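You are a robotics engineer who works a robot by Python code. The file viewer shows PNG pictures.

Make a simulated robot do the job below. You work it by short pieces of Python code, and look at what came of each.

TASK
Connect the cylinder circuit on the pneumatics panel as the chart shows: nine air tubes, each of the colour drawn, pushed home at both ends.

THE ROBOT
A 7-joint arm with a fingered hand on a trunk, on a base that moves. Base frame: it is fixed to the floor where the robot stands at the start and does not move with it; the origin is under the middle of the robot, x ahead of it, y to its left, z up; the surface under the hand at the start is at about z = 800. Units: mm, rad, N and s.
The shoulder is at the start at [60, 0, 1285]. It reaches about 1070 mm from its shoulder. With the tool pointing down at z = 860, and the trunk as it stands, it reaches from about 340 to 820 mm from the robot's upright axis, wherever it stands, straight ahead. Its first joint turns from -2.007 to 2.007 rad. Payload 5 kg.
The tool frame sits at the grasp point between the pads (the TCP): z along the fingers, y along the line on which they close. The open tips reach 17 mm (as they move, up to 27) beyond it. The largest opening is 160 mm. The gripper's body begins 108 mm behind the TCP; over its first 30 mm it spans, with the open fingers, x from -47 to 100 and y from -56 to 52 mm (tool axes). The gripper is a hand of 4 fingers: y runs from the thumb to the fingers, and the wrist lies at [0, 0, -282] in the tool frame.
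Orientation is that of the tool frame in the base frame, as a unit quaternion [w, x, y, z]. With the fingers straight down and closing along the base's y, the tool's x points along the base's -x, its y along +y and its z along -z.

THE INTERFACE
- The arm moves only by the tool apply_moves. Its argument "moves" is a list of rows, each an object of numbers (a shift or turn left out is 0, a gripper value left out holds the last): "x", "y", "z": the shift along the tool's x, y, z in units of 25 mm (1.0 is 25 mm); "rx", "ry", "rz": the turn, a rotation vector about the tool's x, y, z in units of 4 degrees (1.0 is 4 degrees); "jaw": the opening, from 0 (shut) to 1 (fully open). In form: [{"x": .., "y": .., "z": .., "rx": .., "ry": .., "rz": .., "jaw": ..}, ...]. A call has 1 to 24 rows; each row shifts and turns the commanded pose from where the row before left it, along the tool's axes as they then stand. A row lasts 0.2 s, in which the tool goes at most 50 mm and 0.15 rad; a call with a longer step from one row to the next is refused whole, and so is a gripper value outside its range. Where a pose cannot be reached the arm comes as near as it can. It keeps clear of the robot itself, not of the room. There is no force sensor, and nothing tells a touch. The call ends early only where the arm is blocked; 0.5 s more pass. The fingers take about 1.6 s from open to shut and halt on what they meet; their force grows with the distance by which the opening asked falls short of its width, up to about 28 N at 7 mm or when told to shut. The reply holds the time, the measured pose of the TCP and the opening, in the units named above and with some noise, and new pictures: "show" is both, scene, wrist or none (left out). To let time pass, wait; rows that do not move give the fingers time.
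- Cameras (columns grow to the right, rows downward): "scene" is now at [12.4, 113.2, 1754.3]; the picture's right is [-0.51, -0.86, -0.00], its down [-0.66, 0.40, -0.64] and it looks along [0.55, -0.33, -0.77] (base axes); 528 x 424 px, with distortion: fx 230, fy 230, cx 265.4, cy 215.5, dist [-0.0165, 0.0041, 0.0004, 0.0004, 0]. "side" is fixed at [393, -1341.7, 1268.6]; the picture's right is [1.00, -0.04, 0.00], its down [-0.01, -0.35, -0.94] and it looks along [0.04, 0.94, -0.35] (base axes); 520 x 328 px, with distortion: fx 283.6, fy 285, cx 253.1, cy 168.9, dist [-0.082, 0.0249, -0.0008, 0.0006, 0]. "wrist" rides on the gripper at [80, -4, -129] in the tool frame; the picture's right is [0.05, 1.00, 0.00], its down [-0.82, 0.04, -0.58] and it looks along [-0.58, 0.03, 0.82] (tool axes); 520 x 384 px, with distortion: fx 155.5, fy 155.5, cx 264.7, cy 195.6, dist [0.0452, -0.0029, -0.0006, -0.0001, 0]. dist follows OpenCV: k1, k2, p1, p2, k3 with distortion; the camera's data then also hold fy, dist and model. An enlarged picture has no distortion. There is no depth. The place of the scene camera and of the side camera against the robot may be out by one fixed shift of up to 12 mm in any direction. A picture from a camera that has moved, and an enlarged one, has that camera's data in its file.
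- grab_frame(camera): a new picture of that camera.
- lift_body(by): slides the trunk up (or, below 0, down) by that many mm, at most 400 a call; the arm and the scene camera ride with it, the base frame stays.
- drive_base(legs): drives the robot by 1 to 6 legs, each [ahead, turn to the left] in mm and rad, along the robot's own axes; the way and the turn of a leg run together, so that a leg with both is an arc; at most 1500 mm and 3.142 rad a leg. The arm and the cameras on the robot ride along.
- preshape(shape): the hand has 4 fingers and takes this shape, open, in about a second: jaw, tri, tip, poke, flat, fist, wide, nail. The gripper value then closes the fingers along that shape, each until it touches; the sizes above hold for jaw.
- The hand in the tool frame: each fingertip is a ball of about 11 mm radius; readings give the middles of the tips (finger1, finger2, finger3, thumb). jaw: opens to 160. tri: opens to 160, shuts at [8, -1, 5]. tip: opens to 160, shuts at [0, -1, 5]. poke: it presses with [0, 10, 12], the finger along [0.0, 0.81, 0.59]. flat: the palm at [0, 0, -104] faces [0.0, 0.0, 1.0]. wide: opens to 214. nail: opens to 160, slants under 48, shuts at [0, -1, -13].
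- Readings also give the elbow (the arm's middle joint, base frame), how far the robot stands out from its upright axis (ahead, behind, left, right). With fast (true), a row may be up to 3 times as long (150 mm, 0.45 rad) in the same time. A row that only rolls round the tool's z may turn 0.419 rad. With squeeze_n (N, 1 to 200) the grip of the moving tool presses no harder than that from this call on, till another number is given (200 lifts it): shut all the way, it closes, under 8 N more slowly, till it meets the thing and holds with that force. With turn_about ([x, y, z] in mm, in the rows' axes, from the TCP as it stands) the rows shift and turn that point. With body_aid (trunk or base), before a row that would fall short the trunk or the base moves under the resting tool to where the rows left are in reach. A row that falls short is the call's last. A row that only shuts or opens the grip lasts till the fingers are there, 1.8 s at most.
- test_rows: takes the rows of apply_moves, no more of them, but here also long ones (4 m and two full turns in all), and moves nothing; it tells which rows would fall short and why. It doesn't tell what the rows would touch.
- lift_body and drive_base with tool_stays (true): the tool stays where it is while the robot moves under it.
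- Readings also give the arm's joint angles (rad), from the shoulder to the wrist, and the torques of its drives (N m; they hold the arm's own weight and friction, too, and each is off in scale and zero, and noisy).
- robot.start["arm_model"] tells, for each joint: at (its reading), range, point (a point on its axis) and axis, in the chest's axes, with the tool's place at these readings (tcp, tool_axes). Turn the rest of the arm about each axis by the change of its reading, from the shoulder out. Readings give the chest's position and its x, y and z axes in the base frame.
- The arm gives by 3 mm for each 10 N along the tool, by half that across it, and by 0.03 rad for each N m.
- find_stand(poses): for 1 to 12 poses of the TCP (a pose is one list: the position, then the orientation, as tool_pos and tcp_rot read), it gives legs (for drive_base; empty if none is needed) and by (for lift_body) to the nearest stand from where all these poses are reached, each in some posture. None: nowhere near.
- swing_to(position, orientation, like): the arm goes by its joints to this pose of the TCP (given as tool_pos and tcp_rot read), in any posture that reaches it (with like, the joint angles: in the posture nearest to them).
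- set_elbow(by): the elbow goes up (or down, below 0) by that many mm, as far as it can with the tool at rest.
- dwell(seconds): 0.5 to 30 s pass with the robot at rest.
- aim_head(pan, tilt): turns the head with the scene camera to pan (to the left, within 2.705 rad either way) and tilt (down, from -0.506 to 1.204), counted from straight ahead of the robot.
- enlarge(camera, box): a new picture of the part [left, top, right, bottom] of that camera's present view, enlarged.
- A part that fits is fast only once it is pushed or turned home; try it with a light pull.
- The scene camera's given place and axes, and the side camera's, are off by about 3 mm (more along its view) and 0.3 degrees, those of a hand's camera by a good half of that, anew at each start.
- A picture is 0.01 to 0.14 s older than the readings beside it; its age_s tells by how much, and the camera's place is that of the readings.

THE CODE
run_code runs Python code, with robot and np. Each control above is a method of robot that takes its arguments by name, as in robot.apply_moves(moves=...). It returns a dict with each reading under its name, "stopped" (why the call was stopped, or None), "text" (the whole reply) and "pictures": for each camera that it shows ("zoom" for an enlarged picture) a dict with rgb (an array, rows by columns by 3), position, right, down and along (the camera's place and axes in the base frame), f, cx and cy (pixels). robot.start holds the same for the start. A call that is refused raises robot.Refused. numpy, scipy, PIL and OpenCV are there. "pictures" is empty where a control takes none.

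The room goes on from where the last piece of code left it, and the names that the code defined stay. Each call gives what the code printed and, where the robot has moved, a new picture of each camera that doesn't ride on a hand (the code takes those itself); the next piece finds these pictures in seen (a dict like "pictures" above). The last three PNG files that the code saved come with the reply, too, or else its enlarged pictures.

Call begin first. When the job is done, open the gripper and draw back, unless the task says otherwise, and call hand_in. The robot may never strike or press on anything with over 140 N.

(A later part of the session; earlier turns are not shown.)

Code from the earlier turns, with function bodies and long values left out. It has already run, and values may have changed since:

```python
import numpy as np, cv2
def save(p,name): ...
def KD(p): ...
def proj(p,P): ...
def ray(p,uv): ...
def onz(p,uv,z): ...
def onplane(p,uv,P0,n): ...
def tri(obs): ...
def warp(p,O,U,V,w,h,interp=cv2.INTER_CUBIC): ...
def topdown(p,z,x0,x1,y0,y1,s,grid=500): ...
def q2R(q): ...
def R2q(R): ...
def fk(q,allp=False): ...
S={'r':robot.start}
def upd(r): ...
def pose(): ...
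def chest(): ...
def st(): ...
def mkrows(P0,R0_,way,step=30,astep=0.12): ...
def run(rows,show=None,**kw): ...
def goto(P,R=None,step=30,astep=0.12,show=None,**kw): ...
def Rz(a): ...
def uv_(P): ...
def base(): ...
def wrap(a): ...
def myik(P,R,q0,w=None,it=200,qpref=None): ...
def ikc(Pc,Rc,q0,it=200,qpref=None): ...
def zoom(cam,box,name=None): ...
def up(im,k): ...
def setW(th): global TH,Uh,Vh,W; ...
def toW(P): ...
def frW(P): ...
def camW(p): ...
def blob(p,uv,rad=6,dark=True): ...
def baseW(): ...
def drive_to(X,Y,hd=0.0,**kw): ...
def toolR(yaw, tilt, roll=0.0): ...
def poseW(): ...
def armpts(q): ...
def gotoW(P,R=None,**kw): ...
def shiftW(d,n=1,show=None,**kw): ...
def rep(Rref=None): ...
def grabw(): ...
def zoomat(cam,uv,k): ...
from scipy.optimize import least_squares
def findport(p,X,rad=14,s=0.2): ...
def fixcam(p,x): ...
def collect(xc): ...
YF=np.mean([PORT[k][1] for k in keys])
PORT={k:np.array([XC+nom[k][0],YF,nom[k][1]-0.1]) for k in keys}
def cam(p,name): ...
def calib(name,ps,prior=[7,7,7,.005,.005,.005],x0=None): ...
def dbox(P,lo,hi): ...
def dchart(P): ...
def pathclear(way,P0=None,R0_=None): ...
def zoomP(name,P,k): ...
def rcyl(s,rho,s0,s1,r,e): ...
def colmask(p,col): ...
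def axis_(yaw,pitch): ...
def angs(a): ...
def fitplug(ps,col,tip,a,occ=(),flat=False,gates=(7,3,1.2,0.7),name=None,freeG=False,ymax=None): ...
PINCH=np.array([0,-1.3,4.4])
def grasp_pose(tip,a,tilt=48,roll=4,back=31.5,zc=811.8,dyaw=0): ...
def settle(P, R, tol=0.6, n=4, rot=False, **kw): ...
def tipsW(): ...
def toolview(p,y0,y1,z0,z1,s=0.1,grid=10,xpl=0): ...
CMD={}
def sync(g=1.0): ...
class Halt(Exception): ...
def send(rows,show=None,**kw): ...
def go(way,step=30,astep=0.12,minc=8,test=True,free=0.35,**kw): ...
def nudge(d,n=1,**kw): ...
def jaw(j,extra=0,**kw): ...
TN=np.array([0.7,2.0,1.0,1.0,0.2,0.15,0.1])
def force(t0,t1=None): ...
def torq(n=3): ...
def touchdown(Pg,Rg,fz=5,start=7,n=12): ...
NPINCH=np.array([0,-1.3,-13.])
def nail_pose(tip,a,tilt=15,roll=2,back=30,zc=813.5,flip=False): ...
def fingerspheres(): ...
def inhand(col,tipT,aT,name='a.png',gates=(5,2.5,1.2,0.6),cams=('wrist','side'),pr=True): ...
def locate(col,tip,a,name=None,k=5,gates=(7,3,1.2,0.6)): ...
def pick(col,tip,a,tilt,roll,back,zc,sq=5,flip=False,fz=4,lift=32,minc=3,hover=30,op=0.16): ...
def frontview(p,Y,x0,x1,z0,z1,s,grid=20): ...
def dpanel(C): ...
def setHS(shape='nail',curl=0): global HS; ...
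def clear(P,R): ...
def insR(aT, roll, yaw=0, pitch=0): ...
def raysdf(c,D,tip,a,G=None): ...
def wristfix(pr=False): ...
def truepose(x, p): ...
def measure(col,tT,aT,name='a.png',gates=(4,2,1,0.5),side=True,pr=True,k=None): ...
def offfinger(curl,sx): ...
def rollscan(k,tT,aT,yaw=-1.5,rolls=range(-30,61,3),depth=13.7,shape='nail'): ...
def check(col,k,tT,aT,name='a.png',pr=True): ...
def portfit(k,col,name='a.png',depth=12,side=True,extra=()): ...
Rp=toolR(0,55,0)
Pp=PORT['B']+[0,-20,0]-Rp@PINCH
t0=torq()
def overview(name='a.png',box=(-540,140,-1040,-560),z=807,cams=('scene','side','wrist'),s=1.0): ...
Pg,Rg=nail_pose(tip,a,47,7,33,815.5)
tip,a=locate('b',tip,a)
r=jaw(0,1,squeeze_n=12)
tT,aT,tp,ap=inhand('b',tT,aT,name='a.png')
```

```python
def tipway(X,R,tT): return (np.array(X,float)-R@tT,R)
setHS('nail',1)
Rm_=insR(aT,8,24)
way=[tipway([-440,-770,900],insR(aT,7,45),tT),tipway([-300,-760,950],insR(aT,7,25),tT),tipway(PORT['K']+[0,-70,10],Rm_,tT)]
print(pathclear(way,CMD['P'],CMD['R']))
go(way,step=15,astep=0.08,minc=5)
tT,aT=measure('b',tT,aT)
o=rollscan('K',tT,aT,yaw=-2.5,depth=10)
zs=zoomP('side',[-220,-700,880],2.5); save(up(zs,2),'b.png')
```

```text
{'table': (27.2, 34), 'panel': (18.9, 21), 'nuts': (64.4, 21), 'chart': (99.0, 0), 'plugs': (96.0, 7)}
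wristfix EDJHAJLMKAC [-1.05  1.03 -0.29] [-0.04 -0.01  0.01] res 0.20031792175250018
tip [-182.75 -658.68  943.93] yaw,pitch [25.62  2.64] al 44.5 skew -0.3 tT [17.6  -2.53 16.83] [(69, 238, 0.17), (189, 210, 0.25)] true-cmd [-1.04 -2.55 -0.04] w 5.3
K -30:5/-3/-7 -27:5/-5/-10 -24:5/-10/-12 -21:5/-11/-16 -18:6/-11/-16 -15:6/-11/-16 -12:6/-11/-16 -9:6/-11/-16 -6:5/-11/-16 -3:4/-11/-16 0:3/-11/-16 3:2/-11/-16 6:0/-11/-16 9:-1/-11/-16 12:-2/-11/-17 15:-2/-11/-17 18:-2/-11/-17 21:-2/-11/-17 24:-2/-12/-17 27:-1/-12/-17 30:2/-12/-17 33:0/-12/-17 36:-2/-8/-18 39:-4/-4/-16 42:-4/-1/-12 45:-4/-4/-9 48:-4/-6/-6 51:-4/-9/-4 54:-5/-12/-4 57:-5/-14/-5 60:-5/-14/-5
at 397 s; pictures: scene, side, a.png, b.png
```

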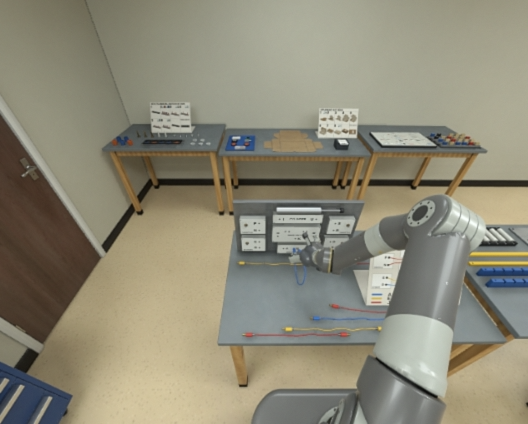

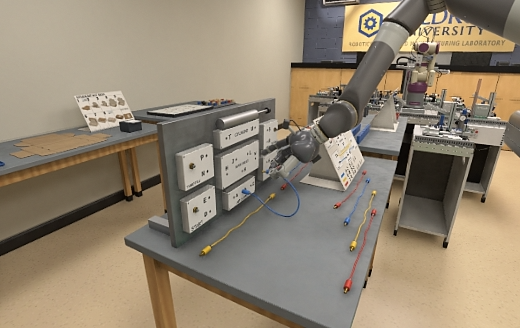

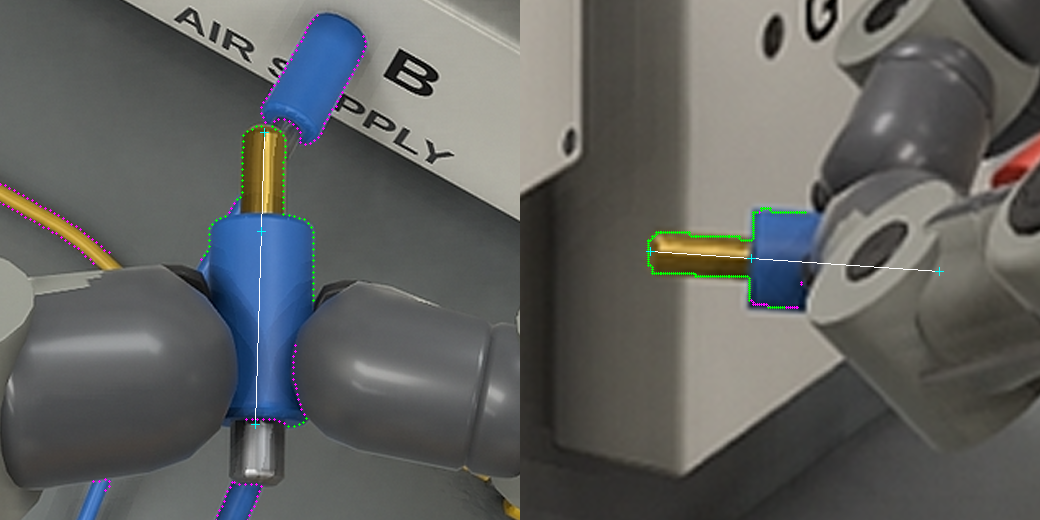

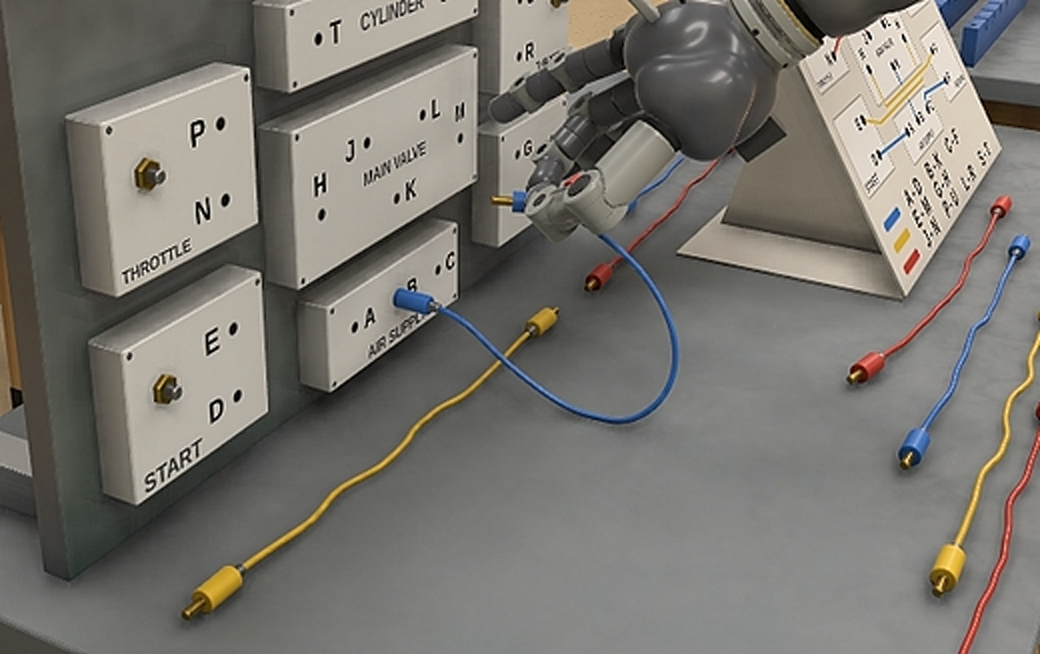

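```python
def force2(t0,t1,tT):
    r=S['r']; c,C=chest(); p,Rm,pts,axs=fk(r['joint angles'],True)
    J=(np.cross(axs,p+Rm@tT-pts)/1000)@C.T@W
    J2=((np.cross(axs,p+Rm@np.array(r['fingertips'][0])-pts)/1000)@C.T@W)[:,1]
    A=np.c_[J,J2]
    return np.linalg.lstsq(np.vstack([A/TN[:,None],np.eye(4)*0.1]),np.r_[-(t1-t0)/TN,0,0,0,0],rcond=None)[0]
def approach(col,k,tT,aT,roll,yaw,pre=True):
    setHS('nail',0)
    Ri=insR(aT,roll,yaw); Pi=PORT[k]-Ri@tT
    if pre: go([(Pi+[0,-45,8],Ri),(Pi+[0,-14,0],Ri)],step=10,astep=0.06,minc=-1,test=False)
    e1=check(col,k,tT,aT,name=None); b1=S['true'][0]-CMD['P']
    go([(Pi+[0,-4,0]-0.5*b1*[1,0,1],Ri)],step=6,minc=-3,test=False,free=0); S['t0']=torq()
    e2=check(col,k,tT,aT); b2=S['true'][0]-CMD['P']
    S['bias']=(b1+b2)/2; S['rb']=S['true'][0]-poseW()[0]; S['Pi']=Pi
def feed(col,k,tT,aT,dmax=9.3,fmax=8):
    Pi=S['Pi']; b=S['bias']*0.8; t0=S['t0']
    go([(Pi+[0,-1.5,0]-b,CMD['R'])],step=6,minc=-9,test=False,free=0)
    for i in range(9):
        r=nudge([0,2.2,0]); F=force2(t0,torq(2),tT); P,R=poseW(); d=P+S['rb']+R@tT-PORT[k]
        print((CMD['P']+b+CMD['R']@tT-PORT[k])[1].round(1),d,F,r['width'],r['fingertips'][0])
        if d[1]<2 and F[1]<-4: print('MISS?'); break
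        if d[1]>dmax or F[1]<-fmax: break
    return check(col,k,tT,aT)
r=jaw(0,2,squeeze_n=7); print(r['width'],r['fingertips'])
tT,aT=measure('b',tT,aT,name=None)
approach('b','K',tT,aT,0,-2.5)
```

```text
5.2 [[30.3, 106.1, -1.3], [0.2, 11.7, -10.7], [-29.8, 105.5, -2.3], [0.7, -17.7, -13.5]]
wristfix EDJHAJLMKAC [-1.32  0.89 -0.22] [-0.03 -0.03 -0.01] res 0.19077583942850398
tip [-182.6  -658.53  943.67] yaw,pitch [25.34  2.42] al 44.3 skew -0.1 tT [17.67 -2.38 16.92] [(72, 238, 0.17), (180, 214, 0.26)] true-cmd [-1.   -2.59 -0.32] w 5.2
tip-port [  0.38 -14.87  -0.74] yaw,pitch [-2.41 -0.02] true-cmd [ 0.56 -0.66 -1.03] n 11 w 4.4
tip-port [ 0.37 -5.49  2.6 ] yaw,pitch [-2.52  0.09] true-cmd [ 0.65 -1.49  2.05] n 9 w 4.4
at 403 s; pictures: scene, side, a.png
```

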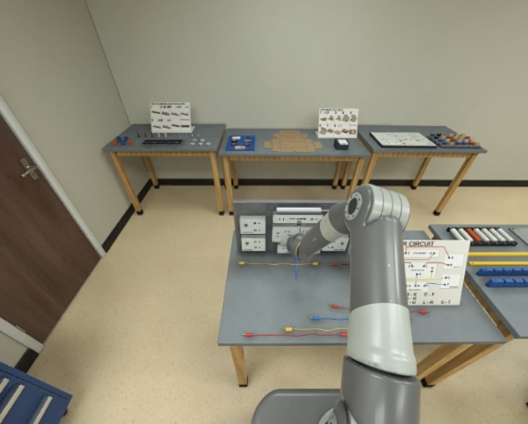

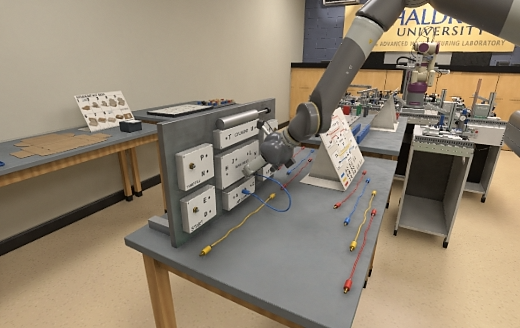

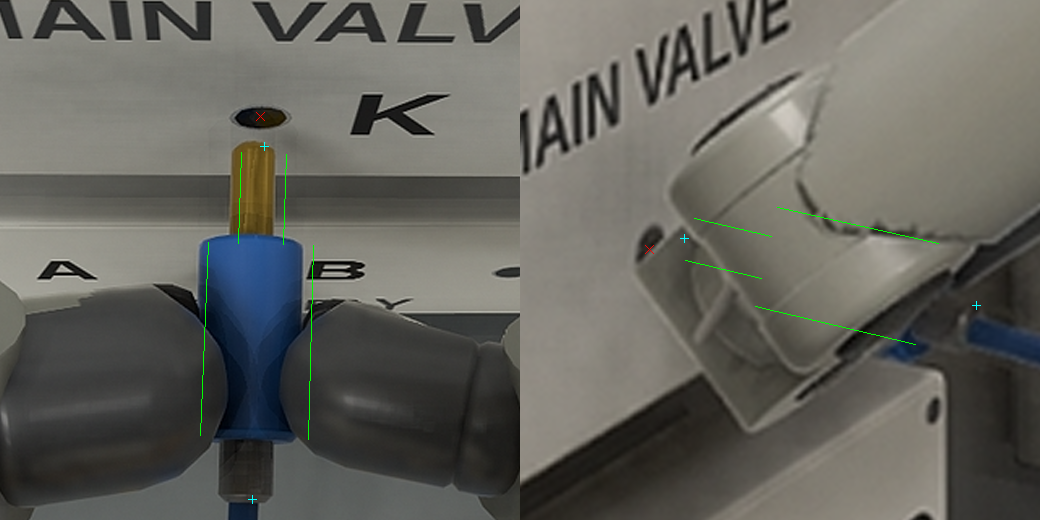

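```python
P,R=S['true']; zw,zs=S['ps']
tip,a,info=fitplug([zw],'b',P+R@tT,R@aT,occ=fingerspheres(),gates=(3,1.5,0.6,0.4),name='a.png'); print(tip-PORT['K'],np.degrees(angs(a)),R.T@(tip-P),info)
def sideview(p,Xp,c,half=40,s=0.1,grid=5):
    # picture laid on the plane X=Xp, round the point c
    n=int(2*half/s); im=warp(p,[Xp,c[1]+half,c[2]+half],[0,-s,0],[0,0,-s],n,n)
    for d in range(-half,half,grid):
        u=int((half-d)/s); col=(255,0,0) if d==0 else (0,170,0)
        cv2.line(im,(u,0),(u,n),col,1); cv2.line(im,(0,u),(n,u),col,1); cv2.putText(im,str(d),(u+1,10),0,0.35,(255,255,0),1); cv2.putText(im,str(d),(1,u-1),0,0.35,(255,255,0),1)
    return im
rear=tip-a*47.7; print(rear-PORT['K'])
save(sideview(zs,rear[0],PORT['K']+[0,-40,0]),'b.png')
```

```text
[-0.93 -4.85  1.01] [-2.47  4.83] [16.94 -3.71 18.44] [(140, 229, 0.11)]
[ -2.98 -52.33  -3.01]
at 403 s; pictures: a.png, b.png
```

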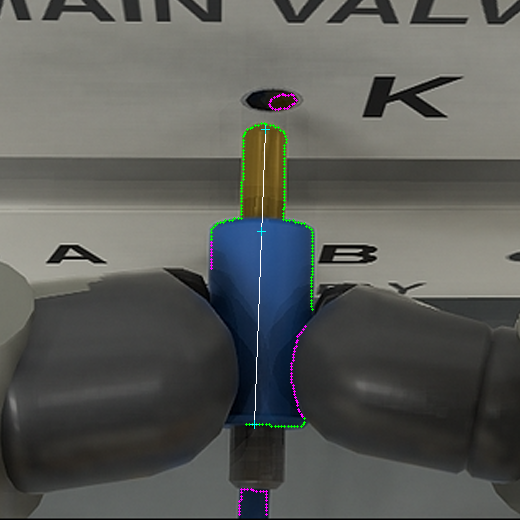

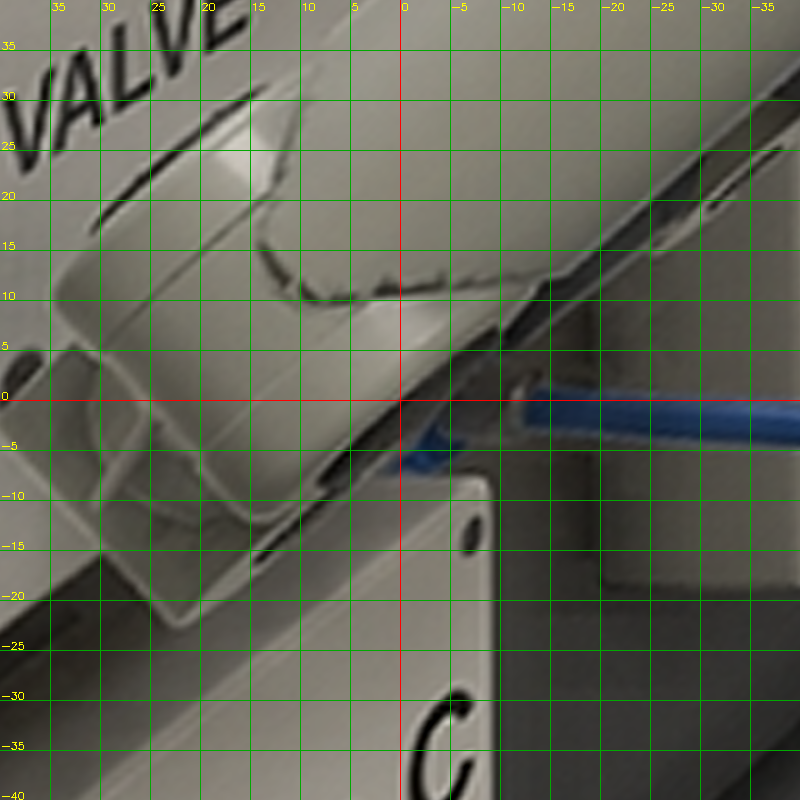

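```python
def rearobs(zs,col,tip,a,rad=9):
    rear=tip-a*47.7; uv=proj(zs,rear); sc=zs['f']/((rear-zs['position'])@zs['along'])
    im=cv2.GaussianBlur(np.ascontiguousarray(zs['rgb']),(0,0),0.6).astype(np.float32); R_,G_,B_=im[...,0],im[...,1],im[...,2]; mx=im.max(-1)+20
    m={'b':(B_-R_)/mx>0.22,'r':((R_-G_)/mx>0.22)&(G_<0.66*R_),'y':((np.minimum(R_,G_*1.25)-B_)/mx>0.27)&(G_>0.55*R_)}[col].astype(np.uint8)
    yy,xx=np.mgrid[:m.shape[0],:m.shape[1]]; ax=proj(zs,rear-a*5)-uv; ax/=np.linalg.norm(ax)
    m=m*(np.hypot(xx-uv[0],yy-uv[1])<(rad+5)*sc)*(((xx-uv[0])*ax[0]+(yy-uv[1])*ax[1])>-3.2*sc)
    N,lab=cv2.connectedComponents(m.astype(np.uint8)); best=None
    for i in range(1,N):
        pts=np.c_[xx[lab==i],yy[lab==i]].astype(float)
        if len(pts)<20*sc*sc or len(pts)>85*sc*sc: continue
        c=pts.mean(0); w,v=np.linalg.eigh(np.cov((pts-c).T)); d=v[:,1]*np.sign(v[:,1]@(c-uv))
        if np.sqrt(w[0])/sc>1.7: continue
        t=(pts-c)@d; near=pts[t<t.min()+4*sc].mean(0); e=near-d*((near-c)@d-t.min()-0.6*sc)
        dist=np.linalg.norm(e-uv)/sc
        if dist<5.5 and (best is None or dist<best[0]): best=(dist,e,np.array([-ax[1],ax[0]]),sc)
    return best
def fit2(zw,zs,col,tip,a,gates=(3,1.5,0.7,0.4),onface=False):
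    m=colmask(zw,col); m2=cv2.resize(m*255,None,fx=2,fy=2,interpolation=cv2.INTER_LINEAR)>127
    cs,_=cv2.findContours(m2.astype(np.uint8),cv2.RETR_EXTERNAL,cv2.CHAIN_APPROX_NONE)
    pts=(np.concatenate([c for c in cs if len(c)>30])[:,0,:]-0.5)/2; c,D=ray(zw,pts); mid=tip-a*20
    k=np.linalg.norm(np.cross(D,mid-c),axis=1)<26
    for Cc,r in fingerspheres(): k&=~((np.linalg.norm(np.cross(D,Cc-c),axis=1)<r+0.5)&(D@(Cc-c)<D@(mid-c)+12))
    D=D[k][::3]; ro=rearobs(zs,col,tip,a); x=np.r_[tip,angs(a)]; xi=x.copy()
    for g in gates:
        sel=np.abs(raysdf(c,D,x[:3],axis_(*x[3:5])))<g
        def res(y):
            a_=axis_(*y[3:5]); out=[raysdf(c,D[sel],y[:3],a_),(y-xi)*np.array([.05,.05,.25,.5,6])]
            if ro: out.append(np.repeat((proj(zs,y[:3]-a_*47.7)-ro[1])@ro[2]/ro[3]*0.6,16))
            if onface: out.append(np.repeat((y[1]-YF)*0.7,16))
            return np.concatenate(out)
        x=least_squares(res,x,loss='soft_l1',f_scale=max(g/4,0.2),x_scale=[1,1,1,.04,.04],max_nfev=40).x
    return x[:3],axis_(*x[3:5]),(int(sel.sum()),None if ro is None else round(ro[0],1)),ro
def drawplug(ps,tip,a,k=None,marks=()):
    ims=[]
    for i,p in enumerate(ps):
        uv=proj(p,tip-a*18); sc=p['f']/np.linalg.norm(tip-p['position']); h=38*sc; K=260/h
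        M=np.array([[K,0,260-K*uv[0]],[0,K,260-K*uv[1]]]); im=cv2.warpAffine(np.ascontiguousarray(p['rgb']),M,(520,520),flags=cv2.INTER_CUBIC)
        tf=lambda X:tuple(int(round(v)) for v in M@np.r_[proj(p,X),1])
        v=tip-p['position']; e=np.cross(a,v); e/=np.linalg.norm(e)
        for sg in (1,-1):
            cv2.line(im,tf(tip-a*1+sg*e*3),tf(tip-a*13.7+sg*e*3),(0,255,0),1); cv2.line(im,tf(tip-a*13.7+sg*e*7),tf(tip-a*39.7+sg*e*7),(0,255,0),1)
        for s_ in (0,47.7): cv2.drawMarker(im,tf(tip-a*s_),(0,255,255),cv2.MARKER_CROSS,9,1)
        if k: cv2.drawMarker(im,tf(PORT[k]),(255,0,0),cv2.MARKER_TILTED_CROSS,9,1)
        if i==1:
            for u in marks: cv2.circle(im,tuple(int(round(v)) for v in M@np.r_[u,1]),4,(255,0,255),1)
        ims.append(im)
    return np.hstack(ims)
def track(col,k,name='a.png',onface=False,fit=True):
    global tT,aT
    x,n=wristfix()
    P,R=poseW(); mid=P+R@(tT-aT*16)
    zw=zoomP('wrist',mid,4.5); P,R,zw=truepose(x,zw); zs=zoomP('side',mid,6); S['ps']=[zw,zs]; S['true']=(P,R)
    tip=P+R@tT; a=R@aT; info=None; ro=None; t_old=tip
    if fit:
        tip,a,info,ro=fit2(zw,zs,col,tip,a,onface=onface); tT=R.T@(tip-P); aT=R.T@a
    S['fitim']=drawplug([zw,zs],tip,a,k,[ro[1]] if ro else [])
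    if name: save(S['fitim'],name)
    print('tip-port',tip-PORT[k],'yaw,pitch',np.degrees(angs(a)),'moved',tip-t_old,info,'true-cmd',P-CMD['P'],'n',n,'w',S['r']['width'])
    return tip-PORT[k]
e=track('b','K'); e=track('b','K')
```

```text
tip-port [-0.96 -4.99  1.25] yaw,pitch [-2.54  2.67] moved [-1.33  0.5  -1.34] (177, np.float64(3.6)) true-cmd [ 0.65 -1.49  2.05] n 9 w 4.4
tip-port [-0.96 -5.03  1.24] yaw,pitch [-2.47  2.52] moved [ 0.   -0.03 -0.02] (182, np.float64(0.6)) true-cmd [ 0.65 -1.49  2.06] n 9 w 4.4
at 403 s; pictures: a.png
```

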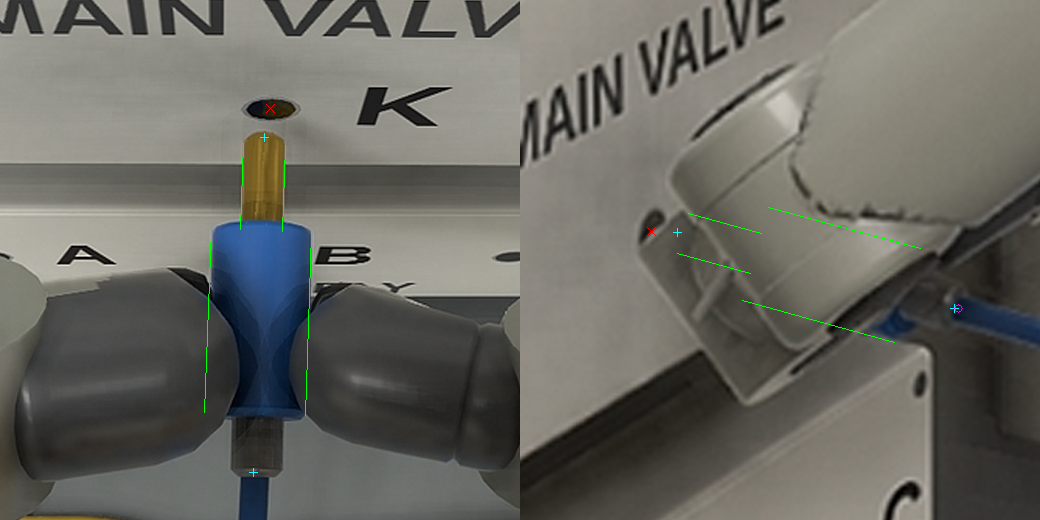

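```python
def feed(col,k,roll,yaw,dmax=9.3,fmax=8):
    b=S['bias']*0.8; Ri=insR(aT,roll,yaw); Pi=PORT[k]-Ri@tT
    go([(Pi+[0,-2.5,0]-b,Ri)],step=6,minc=-9,test=False,free=0); t0=S['t0']; ok=True
    for i in range(10):
        r=nudge([0,2.2,0]); F=force2(t0,torq(2),tT); P,R=poseW(); d=P+S['rb']+R@tT-PORT[k]
        print((CMD['P']+b+CMD['R']@tT-PORT[k])[1].round(1),d,F,r['width'],r['fingertips'][0])
        if d[1]<2.5 and F[1]<-3.5: print('MISS?'); ok=False; break
        if d[1]>dmax or F[1]<-fmax: break
    track(col,k,fit=False); return ok
feed('b','K',0,-2.5)
```

```text
-0.3 [ 0.3  -0.72  0.91] [-0.6   0.94 -1.5   0.58] 4.3 [29.7, 109.8, -2.3]
1.9 [-0.42  0.96 -0.99] [-0.77 -0.39 -1.27 -0.51] 4.4 [29.7, 109.8, -2.3]
4.1 [1.54 3.73 0.3 ] [ 0.79 -2.21 -0.2  -1.14] 4.3 [29.7, 109.8, -2.3]
6.3 [ 1.85  2.32 -0.82] [ 0.76 -2.96  1.13 -4.11] 3.6 [29.9, 106.2, -0.6]
8.5 [-0.19  3.05  0.08] [ 0.52 -3.39 -0.08 -5.16] 3.6 [29.9, 106.0, -1.3]
10.7 [ 1.65  5.31 -0.14] [-0.15 -4.14  0.43 -7.03] 3.9 [29.9, 106.0, -1.3]
12.9 [ 1.31  6.07 -0.28] [-0.61 -3.08  0.09 -9.77] 4.1 [29.9, 106.0, -1.3]
15.1 [1.16 6.86 1.43] [ -1.64  -4.14  -0.42 -11.25] 4.1 [29.9, 106.0, -1.3]
17.3 [1.24 9.92 0.57] [ -2.62  -4.62   0.58 -14.21] 4.1 [30.3, 107.3, -1.1]
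tip-port [ 0.22 10.67 -0.11] yaw,pitch [-5.52  0.28] moved [0. 0. 0.] None true-cmd [-0.61 -7.6   0.19] n 4 w 4.3
at 413 s; pictures: scene, side, a.png
```

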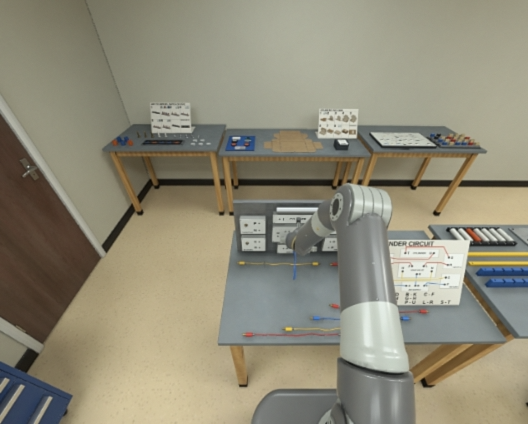

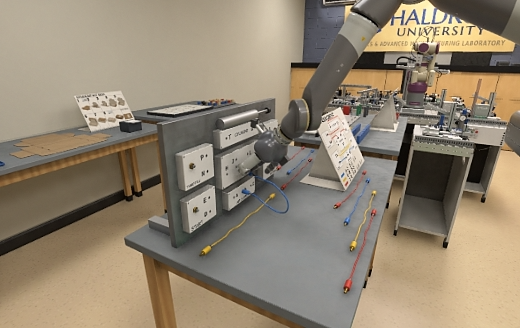

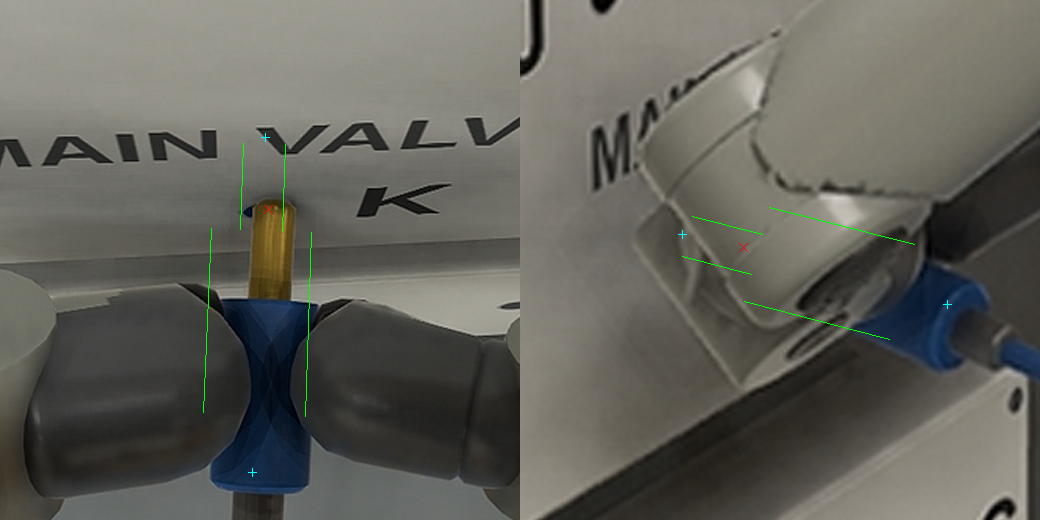

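```python
nudge([0,-30,0],6); tT=tT-aT*10.5
setHS('nail',1)
Rl=toolR(48,47,7)
way=[(CMD['P']+[0,-50,5],CMD['R']),tipway([-320,-750,930],toolR(30,47,7),tT),tipway([-420,-765,840],Rl,tT)]
go(way,step=15,astep=0.08,minc=3)
tT,aT,tp,ap=inhand('b',tT,aT,name='a.png')
def putdown(zfree=3,op=0.16):
    P,R=poseW(); pc=NPINCH if S['r']['shape']=='nail' else PINCH
    h=(P+R@pc)[2]-816-zfree
    if h>0: nudge([0,0,-h],int(np.ceil(h/8)))
    t0=torq()
    for i in range(8):
        nudge([0,0,-1.5]); F=force(t0,torq(2))
        if F[2]>2.5: break
    P,R=poseW(); tip=P+R@tT; a=R@aT; tip[2]=807; a=axis_(angs(a)[0],0)
    nudge([0,0,1]); jaw(op,squeeze_n=200); nudge([0,0,40],4); return tip,a
tip,a=putdown()
tip,a=locate('b',tip,a,name='b.png')
```

```text
tip [-421.76 -763.5   847.03] yaw,pitch [51.25 23.2 ] alpha 66.7 skew -0.3 pinch-to-tip 23.0 off [-4.8  -2.24 11.11] [(133, 225, 0.22), (191, 271, 0.28)] w 3.2
located [-428.47 -771.75  807.  ] 70.4 [(194, 275, 0.16)]
at 427 s; pictures: scene, side, a.png, b.png
```

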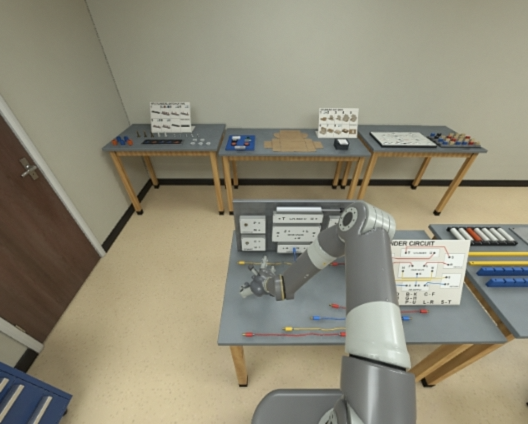

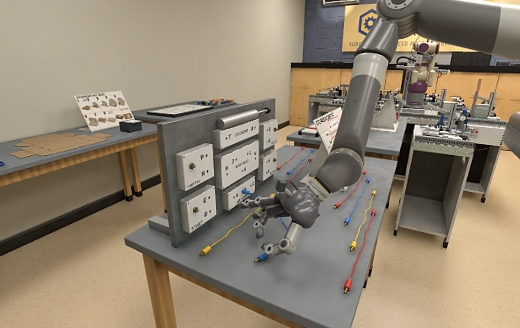

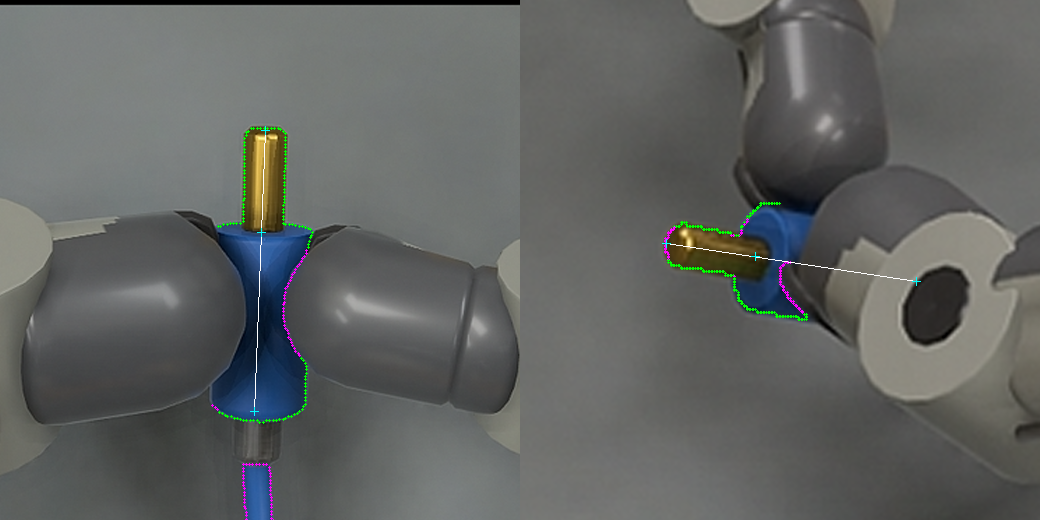

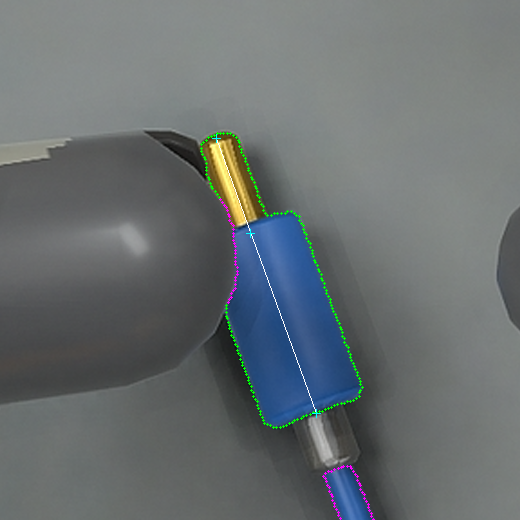

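```python
nudge([0,0,30],2)
for step,n,extra in [(0.02,1,0),(0.1,1,0),(0.3,1,0),(1.0,1,0),(2.0,8,0),(2.0,1,4)]:
    E=[]
    for i in range(10):
        v=CMD['R'].T@np.array([0,step*(1 if i<5 else -1),0])/25/n
        send([dict(x=float(v[0]),y=float(v[1]),z=float(v[2]))]*n+[dict()]*extra); E.append(poseW()[0]-CMD['P'])
    E=np.array(E); print(step,n,extra,'mean',E.mean(0),'sd',E.std(0),'sd of diff',np.diff(E,axis=0).std(0)/1.41)
```

```text
0.02 1 0 mean [-0.37 -0.31  0.39] sd [0.02 0.04 0.06] sd of diff [0.01 0.02 0.03]
0.1 1 0 mean [ 0.03 -0.38  0.57] sd [0.39 0.46 0.26] sd of diff [0.27 0.34 0.11]
0.3 1 0 mean [-0.05 -0.72  1.34] sd [0.42 0.83 0.46] sd of diff [0.22 0.54 0.44]
1.0 1 0 mean [ 0.14 -0.71  0.17] sd [0.46 0.51 0.64] sd of diff [0.49 0.6  0.58]
2.0 8 0 mean [ 0.65 -1.06  1.38] sd [0.66 0.96 0.77] sd of diff [0.67 0.9  0.68]
2.0 1 4 mean [ 0.19 -0.75  0.4 ] sd [0.78 0.56 0.77] sd of diff [0.79 0.66 0.8 ]
at 472 s; pictures: scene, side
```

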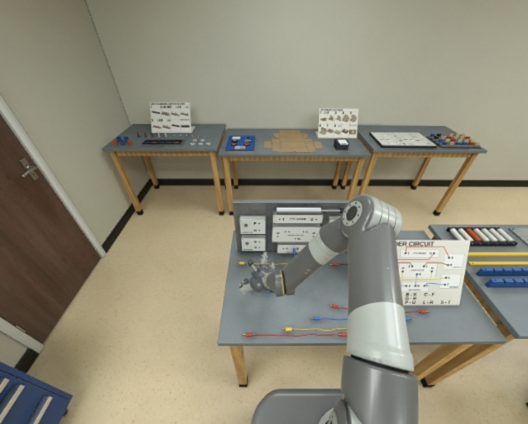

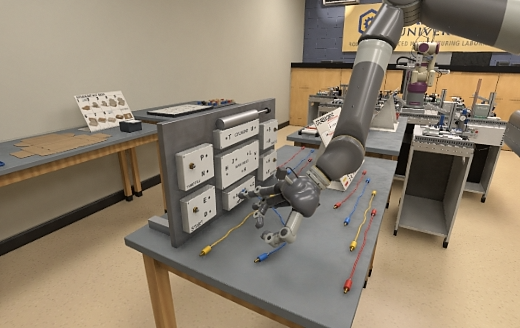

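```python
sync(0.7); setHS('nail',0)
tT,aT=pick('b',tip,a,47,7,34,815.5,lift=16)
r=jaw(0,2,squeeze_n=200); print(r['width'],r['fingertips'])
nudge([0,0,24],2)
tT,aT,tp,ap=inhand('b',tT,aT,name='a.png')
setHS('nail',2)
way=[tipway([-400,-770,920],insR(aT,7,50),tT),tipway([-280,-760,980],insR(aT,7,25),tT),tipway(PORT['L']+[0,-75,0],insR(aT,8,24),tT)]
go(way,step=15,astep=0.08,minc=5)
tT,aT=measure('b',tT,aT,name='b.png')
o=rollscan('L',tT,aT,yaw=-2,depth=8.5,rolls=range(-30,31,3))
```

```text
located [-430.72 -772.58  806.98] 70.5 [(213, 274, 0.15)]
touch -2.0 [-0.88 -0.75  0.06] [817.18 810.88 813.66] [-0.94 -1.65  5.03]
closed 4.4 [[29.9, 107.0, -1.0], [-0.2, 10.2, -11.8], [-29.5, 118.5, -11.4], [-0.1, -17.6, -14.3]] [815.85 809.14 813.83] [0.34 1.21 5.29]
lifted 4.8 [[30.6, 103.6, -0.3], [-0.2, 10.2, -11.8], [-30.2, 105.7, -0.7], [-0.1, -17.6, -14.3]]
3.6 [[29.9, 95.4, 3.5], [-0.2, 10.2, -11.8], [-29.5, 99.1, 3.3], [-0.1, -17.6, -14.3]]
tip [-430.67 -774.24  844.62] yaw,pitch [71.7   2.33] alpha 45.6 skew -1.0 pinch-to-tip 31.7 off [-6.96 -1.49  7.06] [(227, 284, 0.2), (285, 387, 0.3)] w 2.8
wristfix JHKAULMKCG [-2.62  1.42 -0.34] [ 0.02 -0.11  0.02] res 0.223844548868442
tip [-153.18 -663.72  983.72] yaw,pitch [24.83  3.44] al 49.4 skew -1.6 tT [17.14 -4.2  16.35] [(72, 239, 0.19), (152, 276, 0.25)] true-cmd [-2.94 -3.18  0.61] w 2.7
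L -30:3/0/4 -27:4/-1/4 -24:0/-4/4 -21:-1/-9/3 -18:-1/-10/3 -15:-1/-10/2 -12:-1/-10/2 -9:-1/-10/2 -6:-1/-10/2 -3:-1/-10/3 0:-1/-9/3 3:-1/-8/4 6:-2/-6/2 9:-2/-4/-1 12:-2/-2/-3 15:-2/1/-4 18:-1/1/-6 21:1/-0/-8 24:4/-2/-11 27:4/-5/-11 30:2/-6/-14
at 490 s; pictures: scene, side, a.png, b.png
```

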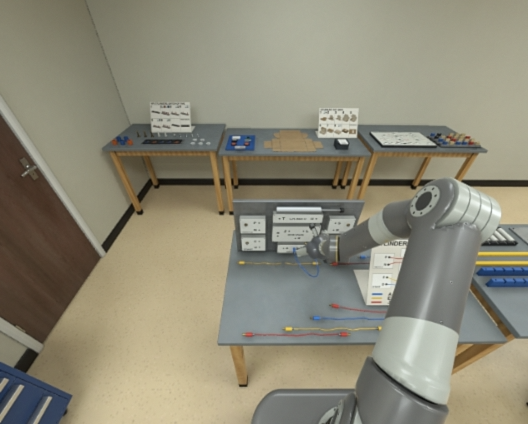

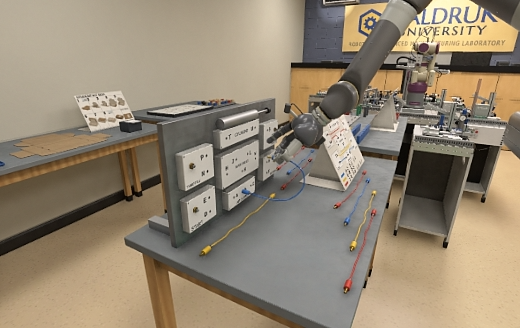

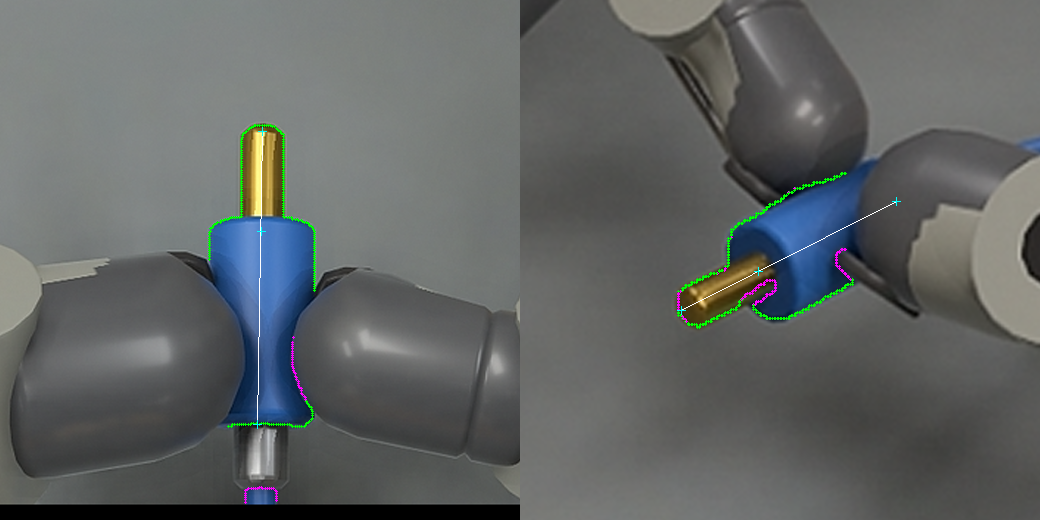

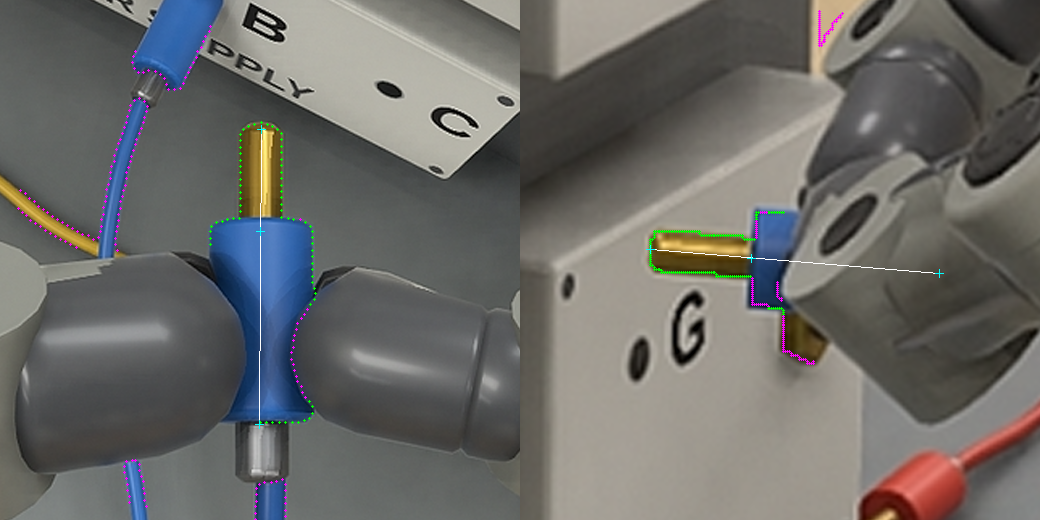

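```python
def tipnow(k):
    P,R=poseW(); return P+S['rb']+S['rR']@R@tT-PORT[k]
def trk(col,k,**kw):
    e=track(col,k,**kw); P,R=poseW(); S['rb']=S['true'][0]-P; S['rR']=S['true'][1]@R.T; return e
def approach(col,k,roll,yaw,pre=True):
    Ri=insR(aT,roll,yaw); Pi=PORT[k]-Ri@tT
    if pre: go([(Pi+[0,-45,8],Ri),(Pi+[0,-14,0],Ri)],step=10,astep=0.06,minc=-1,test=False)
    e=trk(col,k,name=None); b=S['true'][0]-CMD['P']
    Ri=insR(aT,roll,yaw); Pi=PORT[k]-Ri@tT
    go([(Pi+[0,-4.5,0]-(0.5*(b-S['rb'])+S['rb']),Ri)],step=6,minc=-4,test=False,free=0); S['t0']=torq()
    return trk(col,k)
def enter(col,k,dmax=8.5,fmax=7,fit=True):
    t0=S['t0']; out=[]
    # creep to the rim, steering by the readings
    for i in range(16):
        d=tipnow(k); lat=np.hypot(d[0],d[2]); F=force2(t0,np.array(S['r']['joint torques']),tT)
        out.append('(%.1f %.1f %.1f|%.0f)'%(*d,F[1]))
        if d[1]>1.8 or (F[1]<-3.2 and d[1]>-1.5): break
        fw=0.7 if (lat<0.9 or d[1]<-1.8) else 0.0
        if d[1]>0 and lat<1.5: fw=0.9
        nudge([-0.4*d[0],fw,-0.4*d[2]])
    print(' '.join(out))
    e=trk(col,k,fit=fit)
    if e[1]<1.0: print('NOT IN'); return False
    for i in range(9):
        d=tipnow(k); r=nudge([-0.25*d[0],min(2.0,max(0.8,dmax-d[1])),-0.25*d[2]]); F=force2(t0,torq(2),tT); d=tipnow(k); print('  ',d,F,r['width'])
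        if d[1]>dmax-0.5 or F[1]<-fmax or F[3]<-4: break
    trk(col,k,fit=fit); return True
approach('b','L',2,-2)
ims=[S['fitim']]
ok=enter('b','L',dmax=8)
save(np.vstack(ims+[S['fitim']]),'a.png')
```

```text
tip-port [ -0.54 -16.53   0.38] yaw,pitch [-2.67 -0.36] moved [ 0.48 -1.61  0.07] (185, np.float64(2.2)) true-cmd [-1.06 -0.84  0.2 ] n 13 w 2.4
tip-port [ 0.27 -4.28  8.58] yaw,pitch [-2.88 10.16] moved [-0.91 -0.89  7.77] (133, np.float64(1.6)) true-cmd [0.15 0.35 0.89] n 8 w 2.4
(0.3 -4.3 8.6|-0) (0.2 -2.5 3.9|-1) (-1.4 -4.6 2.4|-0) (0.5 -2.6 1.8|-1) (0.3 -2.5 1.8|0) (-0.6 -1.3 1.0|-1) (-0.5 -1.2 1.1|1) (-0.5 -1.2 1.1|0) (-0.6 -1.3 1.1|2) (0.7 -0.1 -0.5|-1) (0.1 0.2 -0.4|-2) (-0.0 0.3 -0.5|-1) (-0.2 0.4 -0.7|-5)
tip-port [ 0.98  0.04 -4.77] yaw,pitch [-3.33  3.71] moved [ 0.41  0.65 -3.22] (163, np.float64(1.8)) true-cmd [-0.12 -2.   -0.67] n 8 w 2.0
NOT IN
at 501 s; pictures: scene, side, a.png
```

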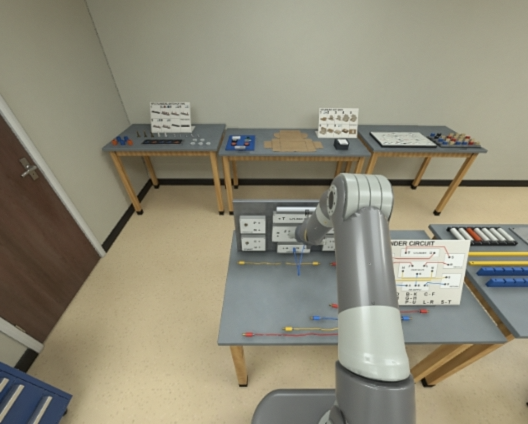

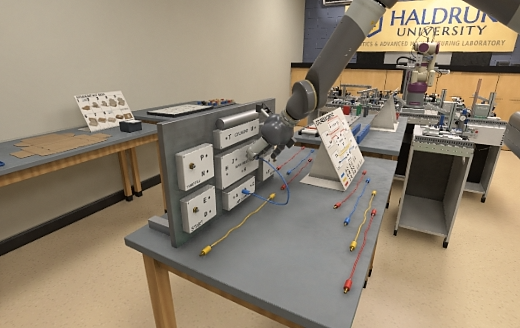

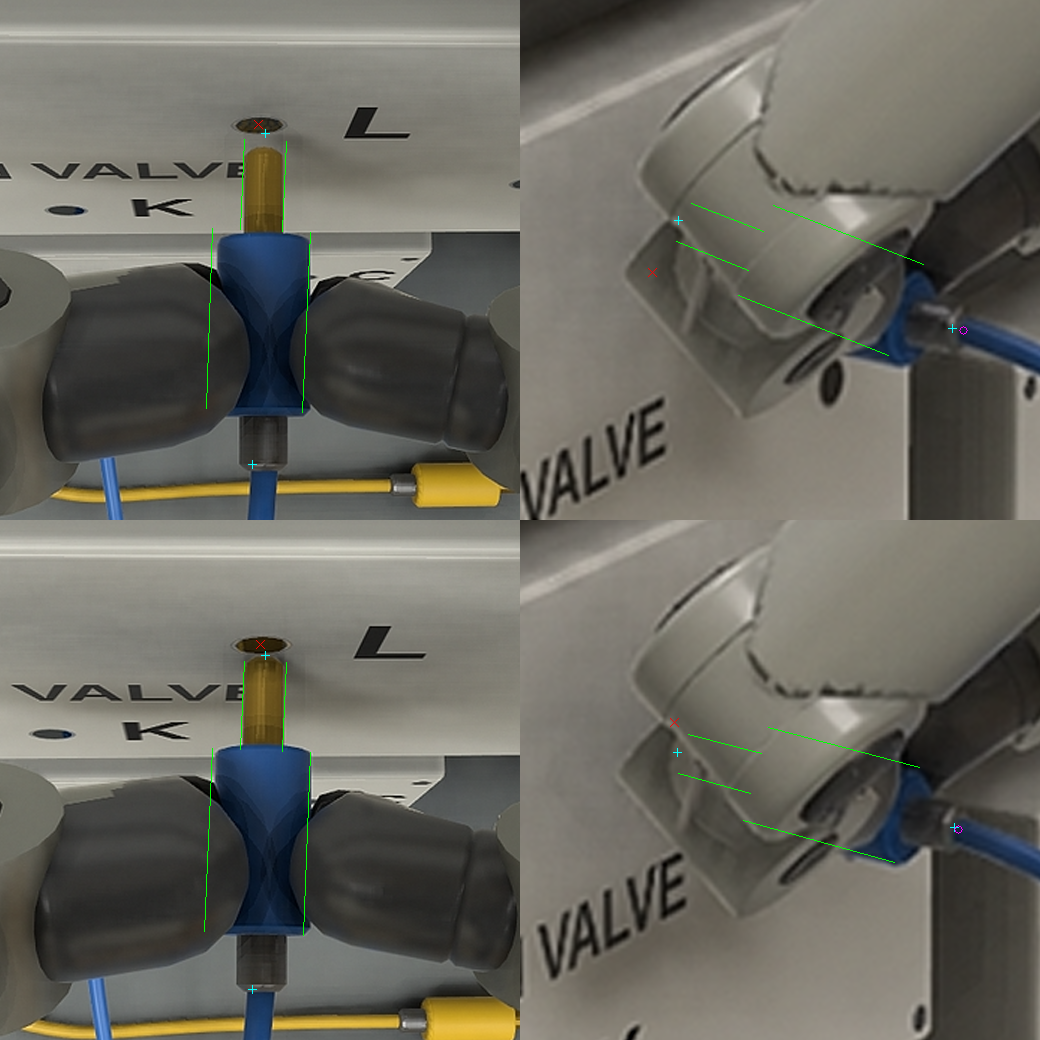

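```python
def fit2(zw,zs,col,tip,a,k,gates=(3,1.5,0.7,0.4)):
    m=colmask(zw,col); m2=cv2.resize(m*255,None,fx=2,fy=2,interpolation=cv2.INTER_LINEAR)>127
    cs,_=cv2.findContours(m2.astype(np.uint8),cv2.RETR_EXTERNAL,cv2.CHAIN_APPROX_NONE)
    pts=(np.concatenate([c for c in cs if len(c)>30])[:,0,:]-0.5)/2; c,D=ray(zw,pts); mid=tip-a*20
    kk=np.linalg.norm(np.cross(D,mid-c),axis=1)<26
    for Cc,r in fingerspheres(): kk&=~((np.linalg.norm(np.cross(D,Cc-c),axis=1)<r+1.0)&(D@(Cc-c)<D@(mid-c)+12))
    Xf=c+D*((YF-c[1])/np.where(D[:,1]>1e-3,D[:,1],1e-3))[:,None]; kk&=np.linalg.norm(Xf-PORT[k],axis=1)>5.3
    D=D[kk][::3]; x=np.r_[tip,angs(a)]; xi=x.copy(); v=(tip-c)/np.linalg.norm(tip-c); up_=np.cross(a,np.cross(-v,a)); up_/=np.linalg.norm(up_)
    for g in gates:
        sel=np.abs(raysdf(c,D,x[:3],axis_(*x[3:5])))<g
        def res(y):
            a_=axis_(*y[3:5])
            return np.r_[raysdf(c,D[sel],y[:3],a_),(y-xi)*np.array([.05,.05,.05,.5,.5]),np.repeat((y[:3]-xi[:3])@up_*1.0,40),np.repeat((a_-a)@up_*40,40)]
        x=least_squares(res,x,loss='soft_l1',f_scale=max(g/4,0.2),x_scale=[1,1,1,.04,.04],max_nfev=40).x
    tip,a=x[:3],axis_(*x[3:5]); ro=rearobs(zs,col,tip,a); dz=None
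    if ro:
        d=(ro[1]-proj(zs,tip-a*47.7))/ro[3]; n=ro[2]*(-1 if ro[2][1]>0 else 1); dz=round(float(d@n),1)
    return tip,a,(int(sel.sum()),'rear up',dz),ro
def track(col,k,name='a.png',fit=True):
    global tT,aT
    x,n=wristfix()
    P,R=poseW(); mid=P+R@(tT-aT*16)
    zw=zoomP('wrist',mid,4.5); P,R,zw=truepose(x,zw); zs=zoomP('side',mid,6); S['ps']=[zw,zs]; S['true']=(P,R)
    tip=P+R@tT; a=R@aT; info=None; ro=None; t_old=tip
    if fit:
        tip,a,info,ro=fit2(zw,zs,col,tip,a,k); tT=R.T@(tip-P); aT=R.T@a; S['reardz']=info[2]
    S['fitim']=drawplug([zw,zs],tip,a,k,[ro[1]] if ro else [])
    if name: save(S['fitim'],name)
    print('tip-port',tip-PORT[k],'yaw,pitch',np.degrees(angs(a)),'moved',tip-t_old,info,'true-cmd',P-CMD['P'],'n',n,'w',S['r']['width'])
    return tip-PORT[k]
nudge([0,-24,0],4)
tT=np.array([16.5,-4,15]); aT=np.array([np.sin(0.86),-0.02,np.cos(0.86)])
go([(CMD['P']+[0,-40,0],CMD['R']),tipway(PORT['L']+[0,-85,25],insR(aT,12,32),tT)],step=12,astep=0.08,minc=3,test=False)
tT,aT=measure('b',tT,aT,name='b.png')
approach('b','L',2,-2)
```

```text
wristfix JHKCUJLMKCS [-0.92  0.6   0.79] [ 0.01 -0.11 -0.07] res 0.1711709634440979
tip [-149.11 -671.18 1007.81] yaw,pitch [31.33 -0.16] al 49.0 skew -0.5 tT [19.47 -4.97 14.24] [(74, 221, 0.14), (86, 270, 0.2)] true-cmd [ 0.84 -0.98 -1.17] w 1.9
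tip-port [  1.22 -16.62  -1.29] yaw,pitch [-3.01 -0.22] moved [ 0.79 -0.74  0.04] (159, 'rear up', -0.9) true-cmd [-0.24 -1.63 -1.27] n 8 w 2.2
tip-port [-0.27 -5.2   1.58] yaw,pitch [-2.01 -0.09] moved [ 0.59 -0.79  0.03] (144, 'rear up', -3.2) true-cmd [-1.69 -1.3   0.24] n 8 w 2.2
at 510 s; pictures: scene, side, b.png, a.png
```

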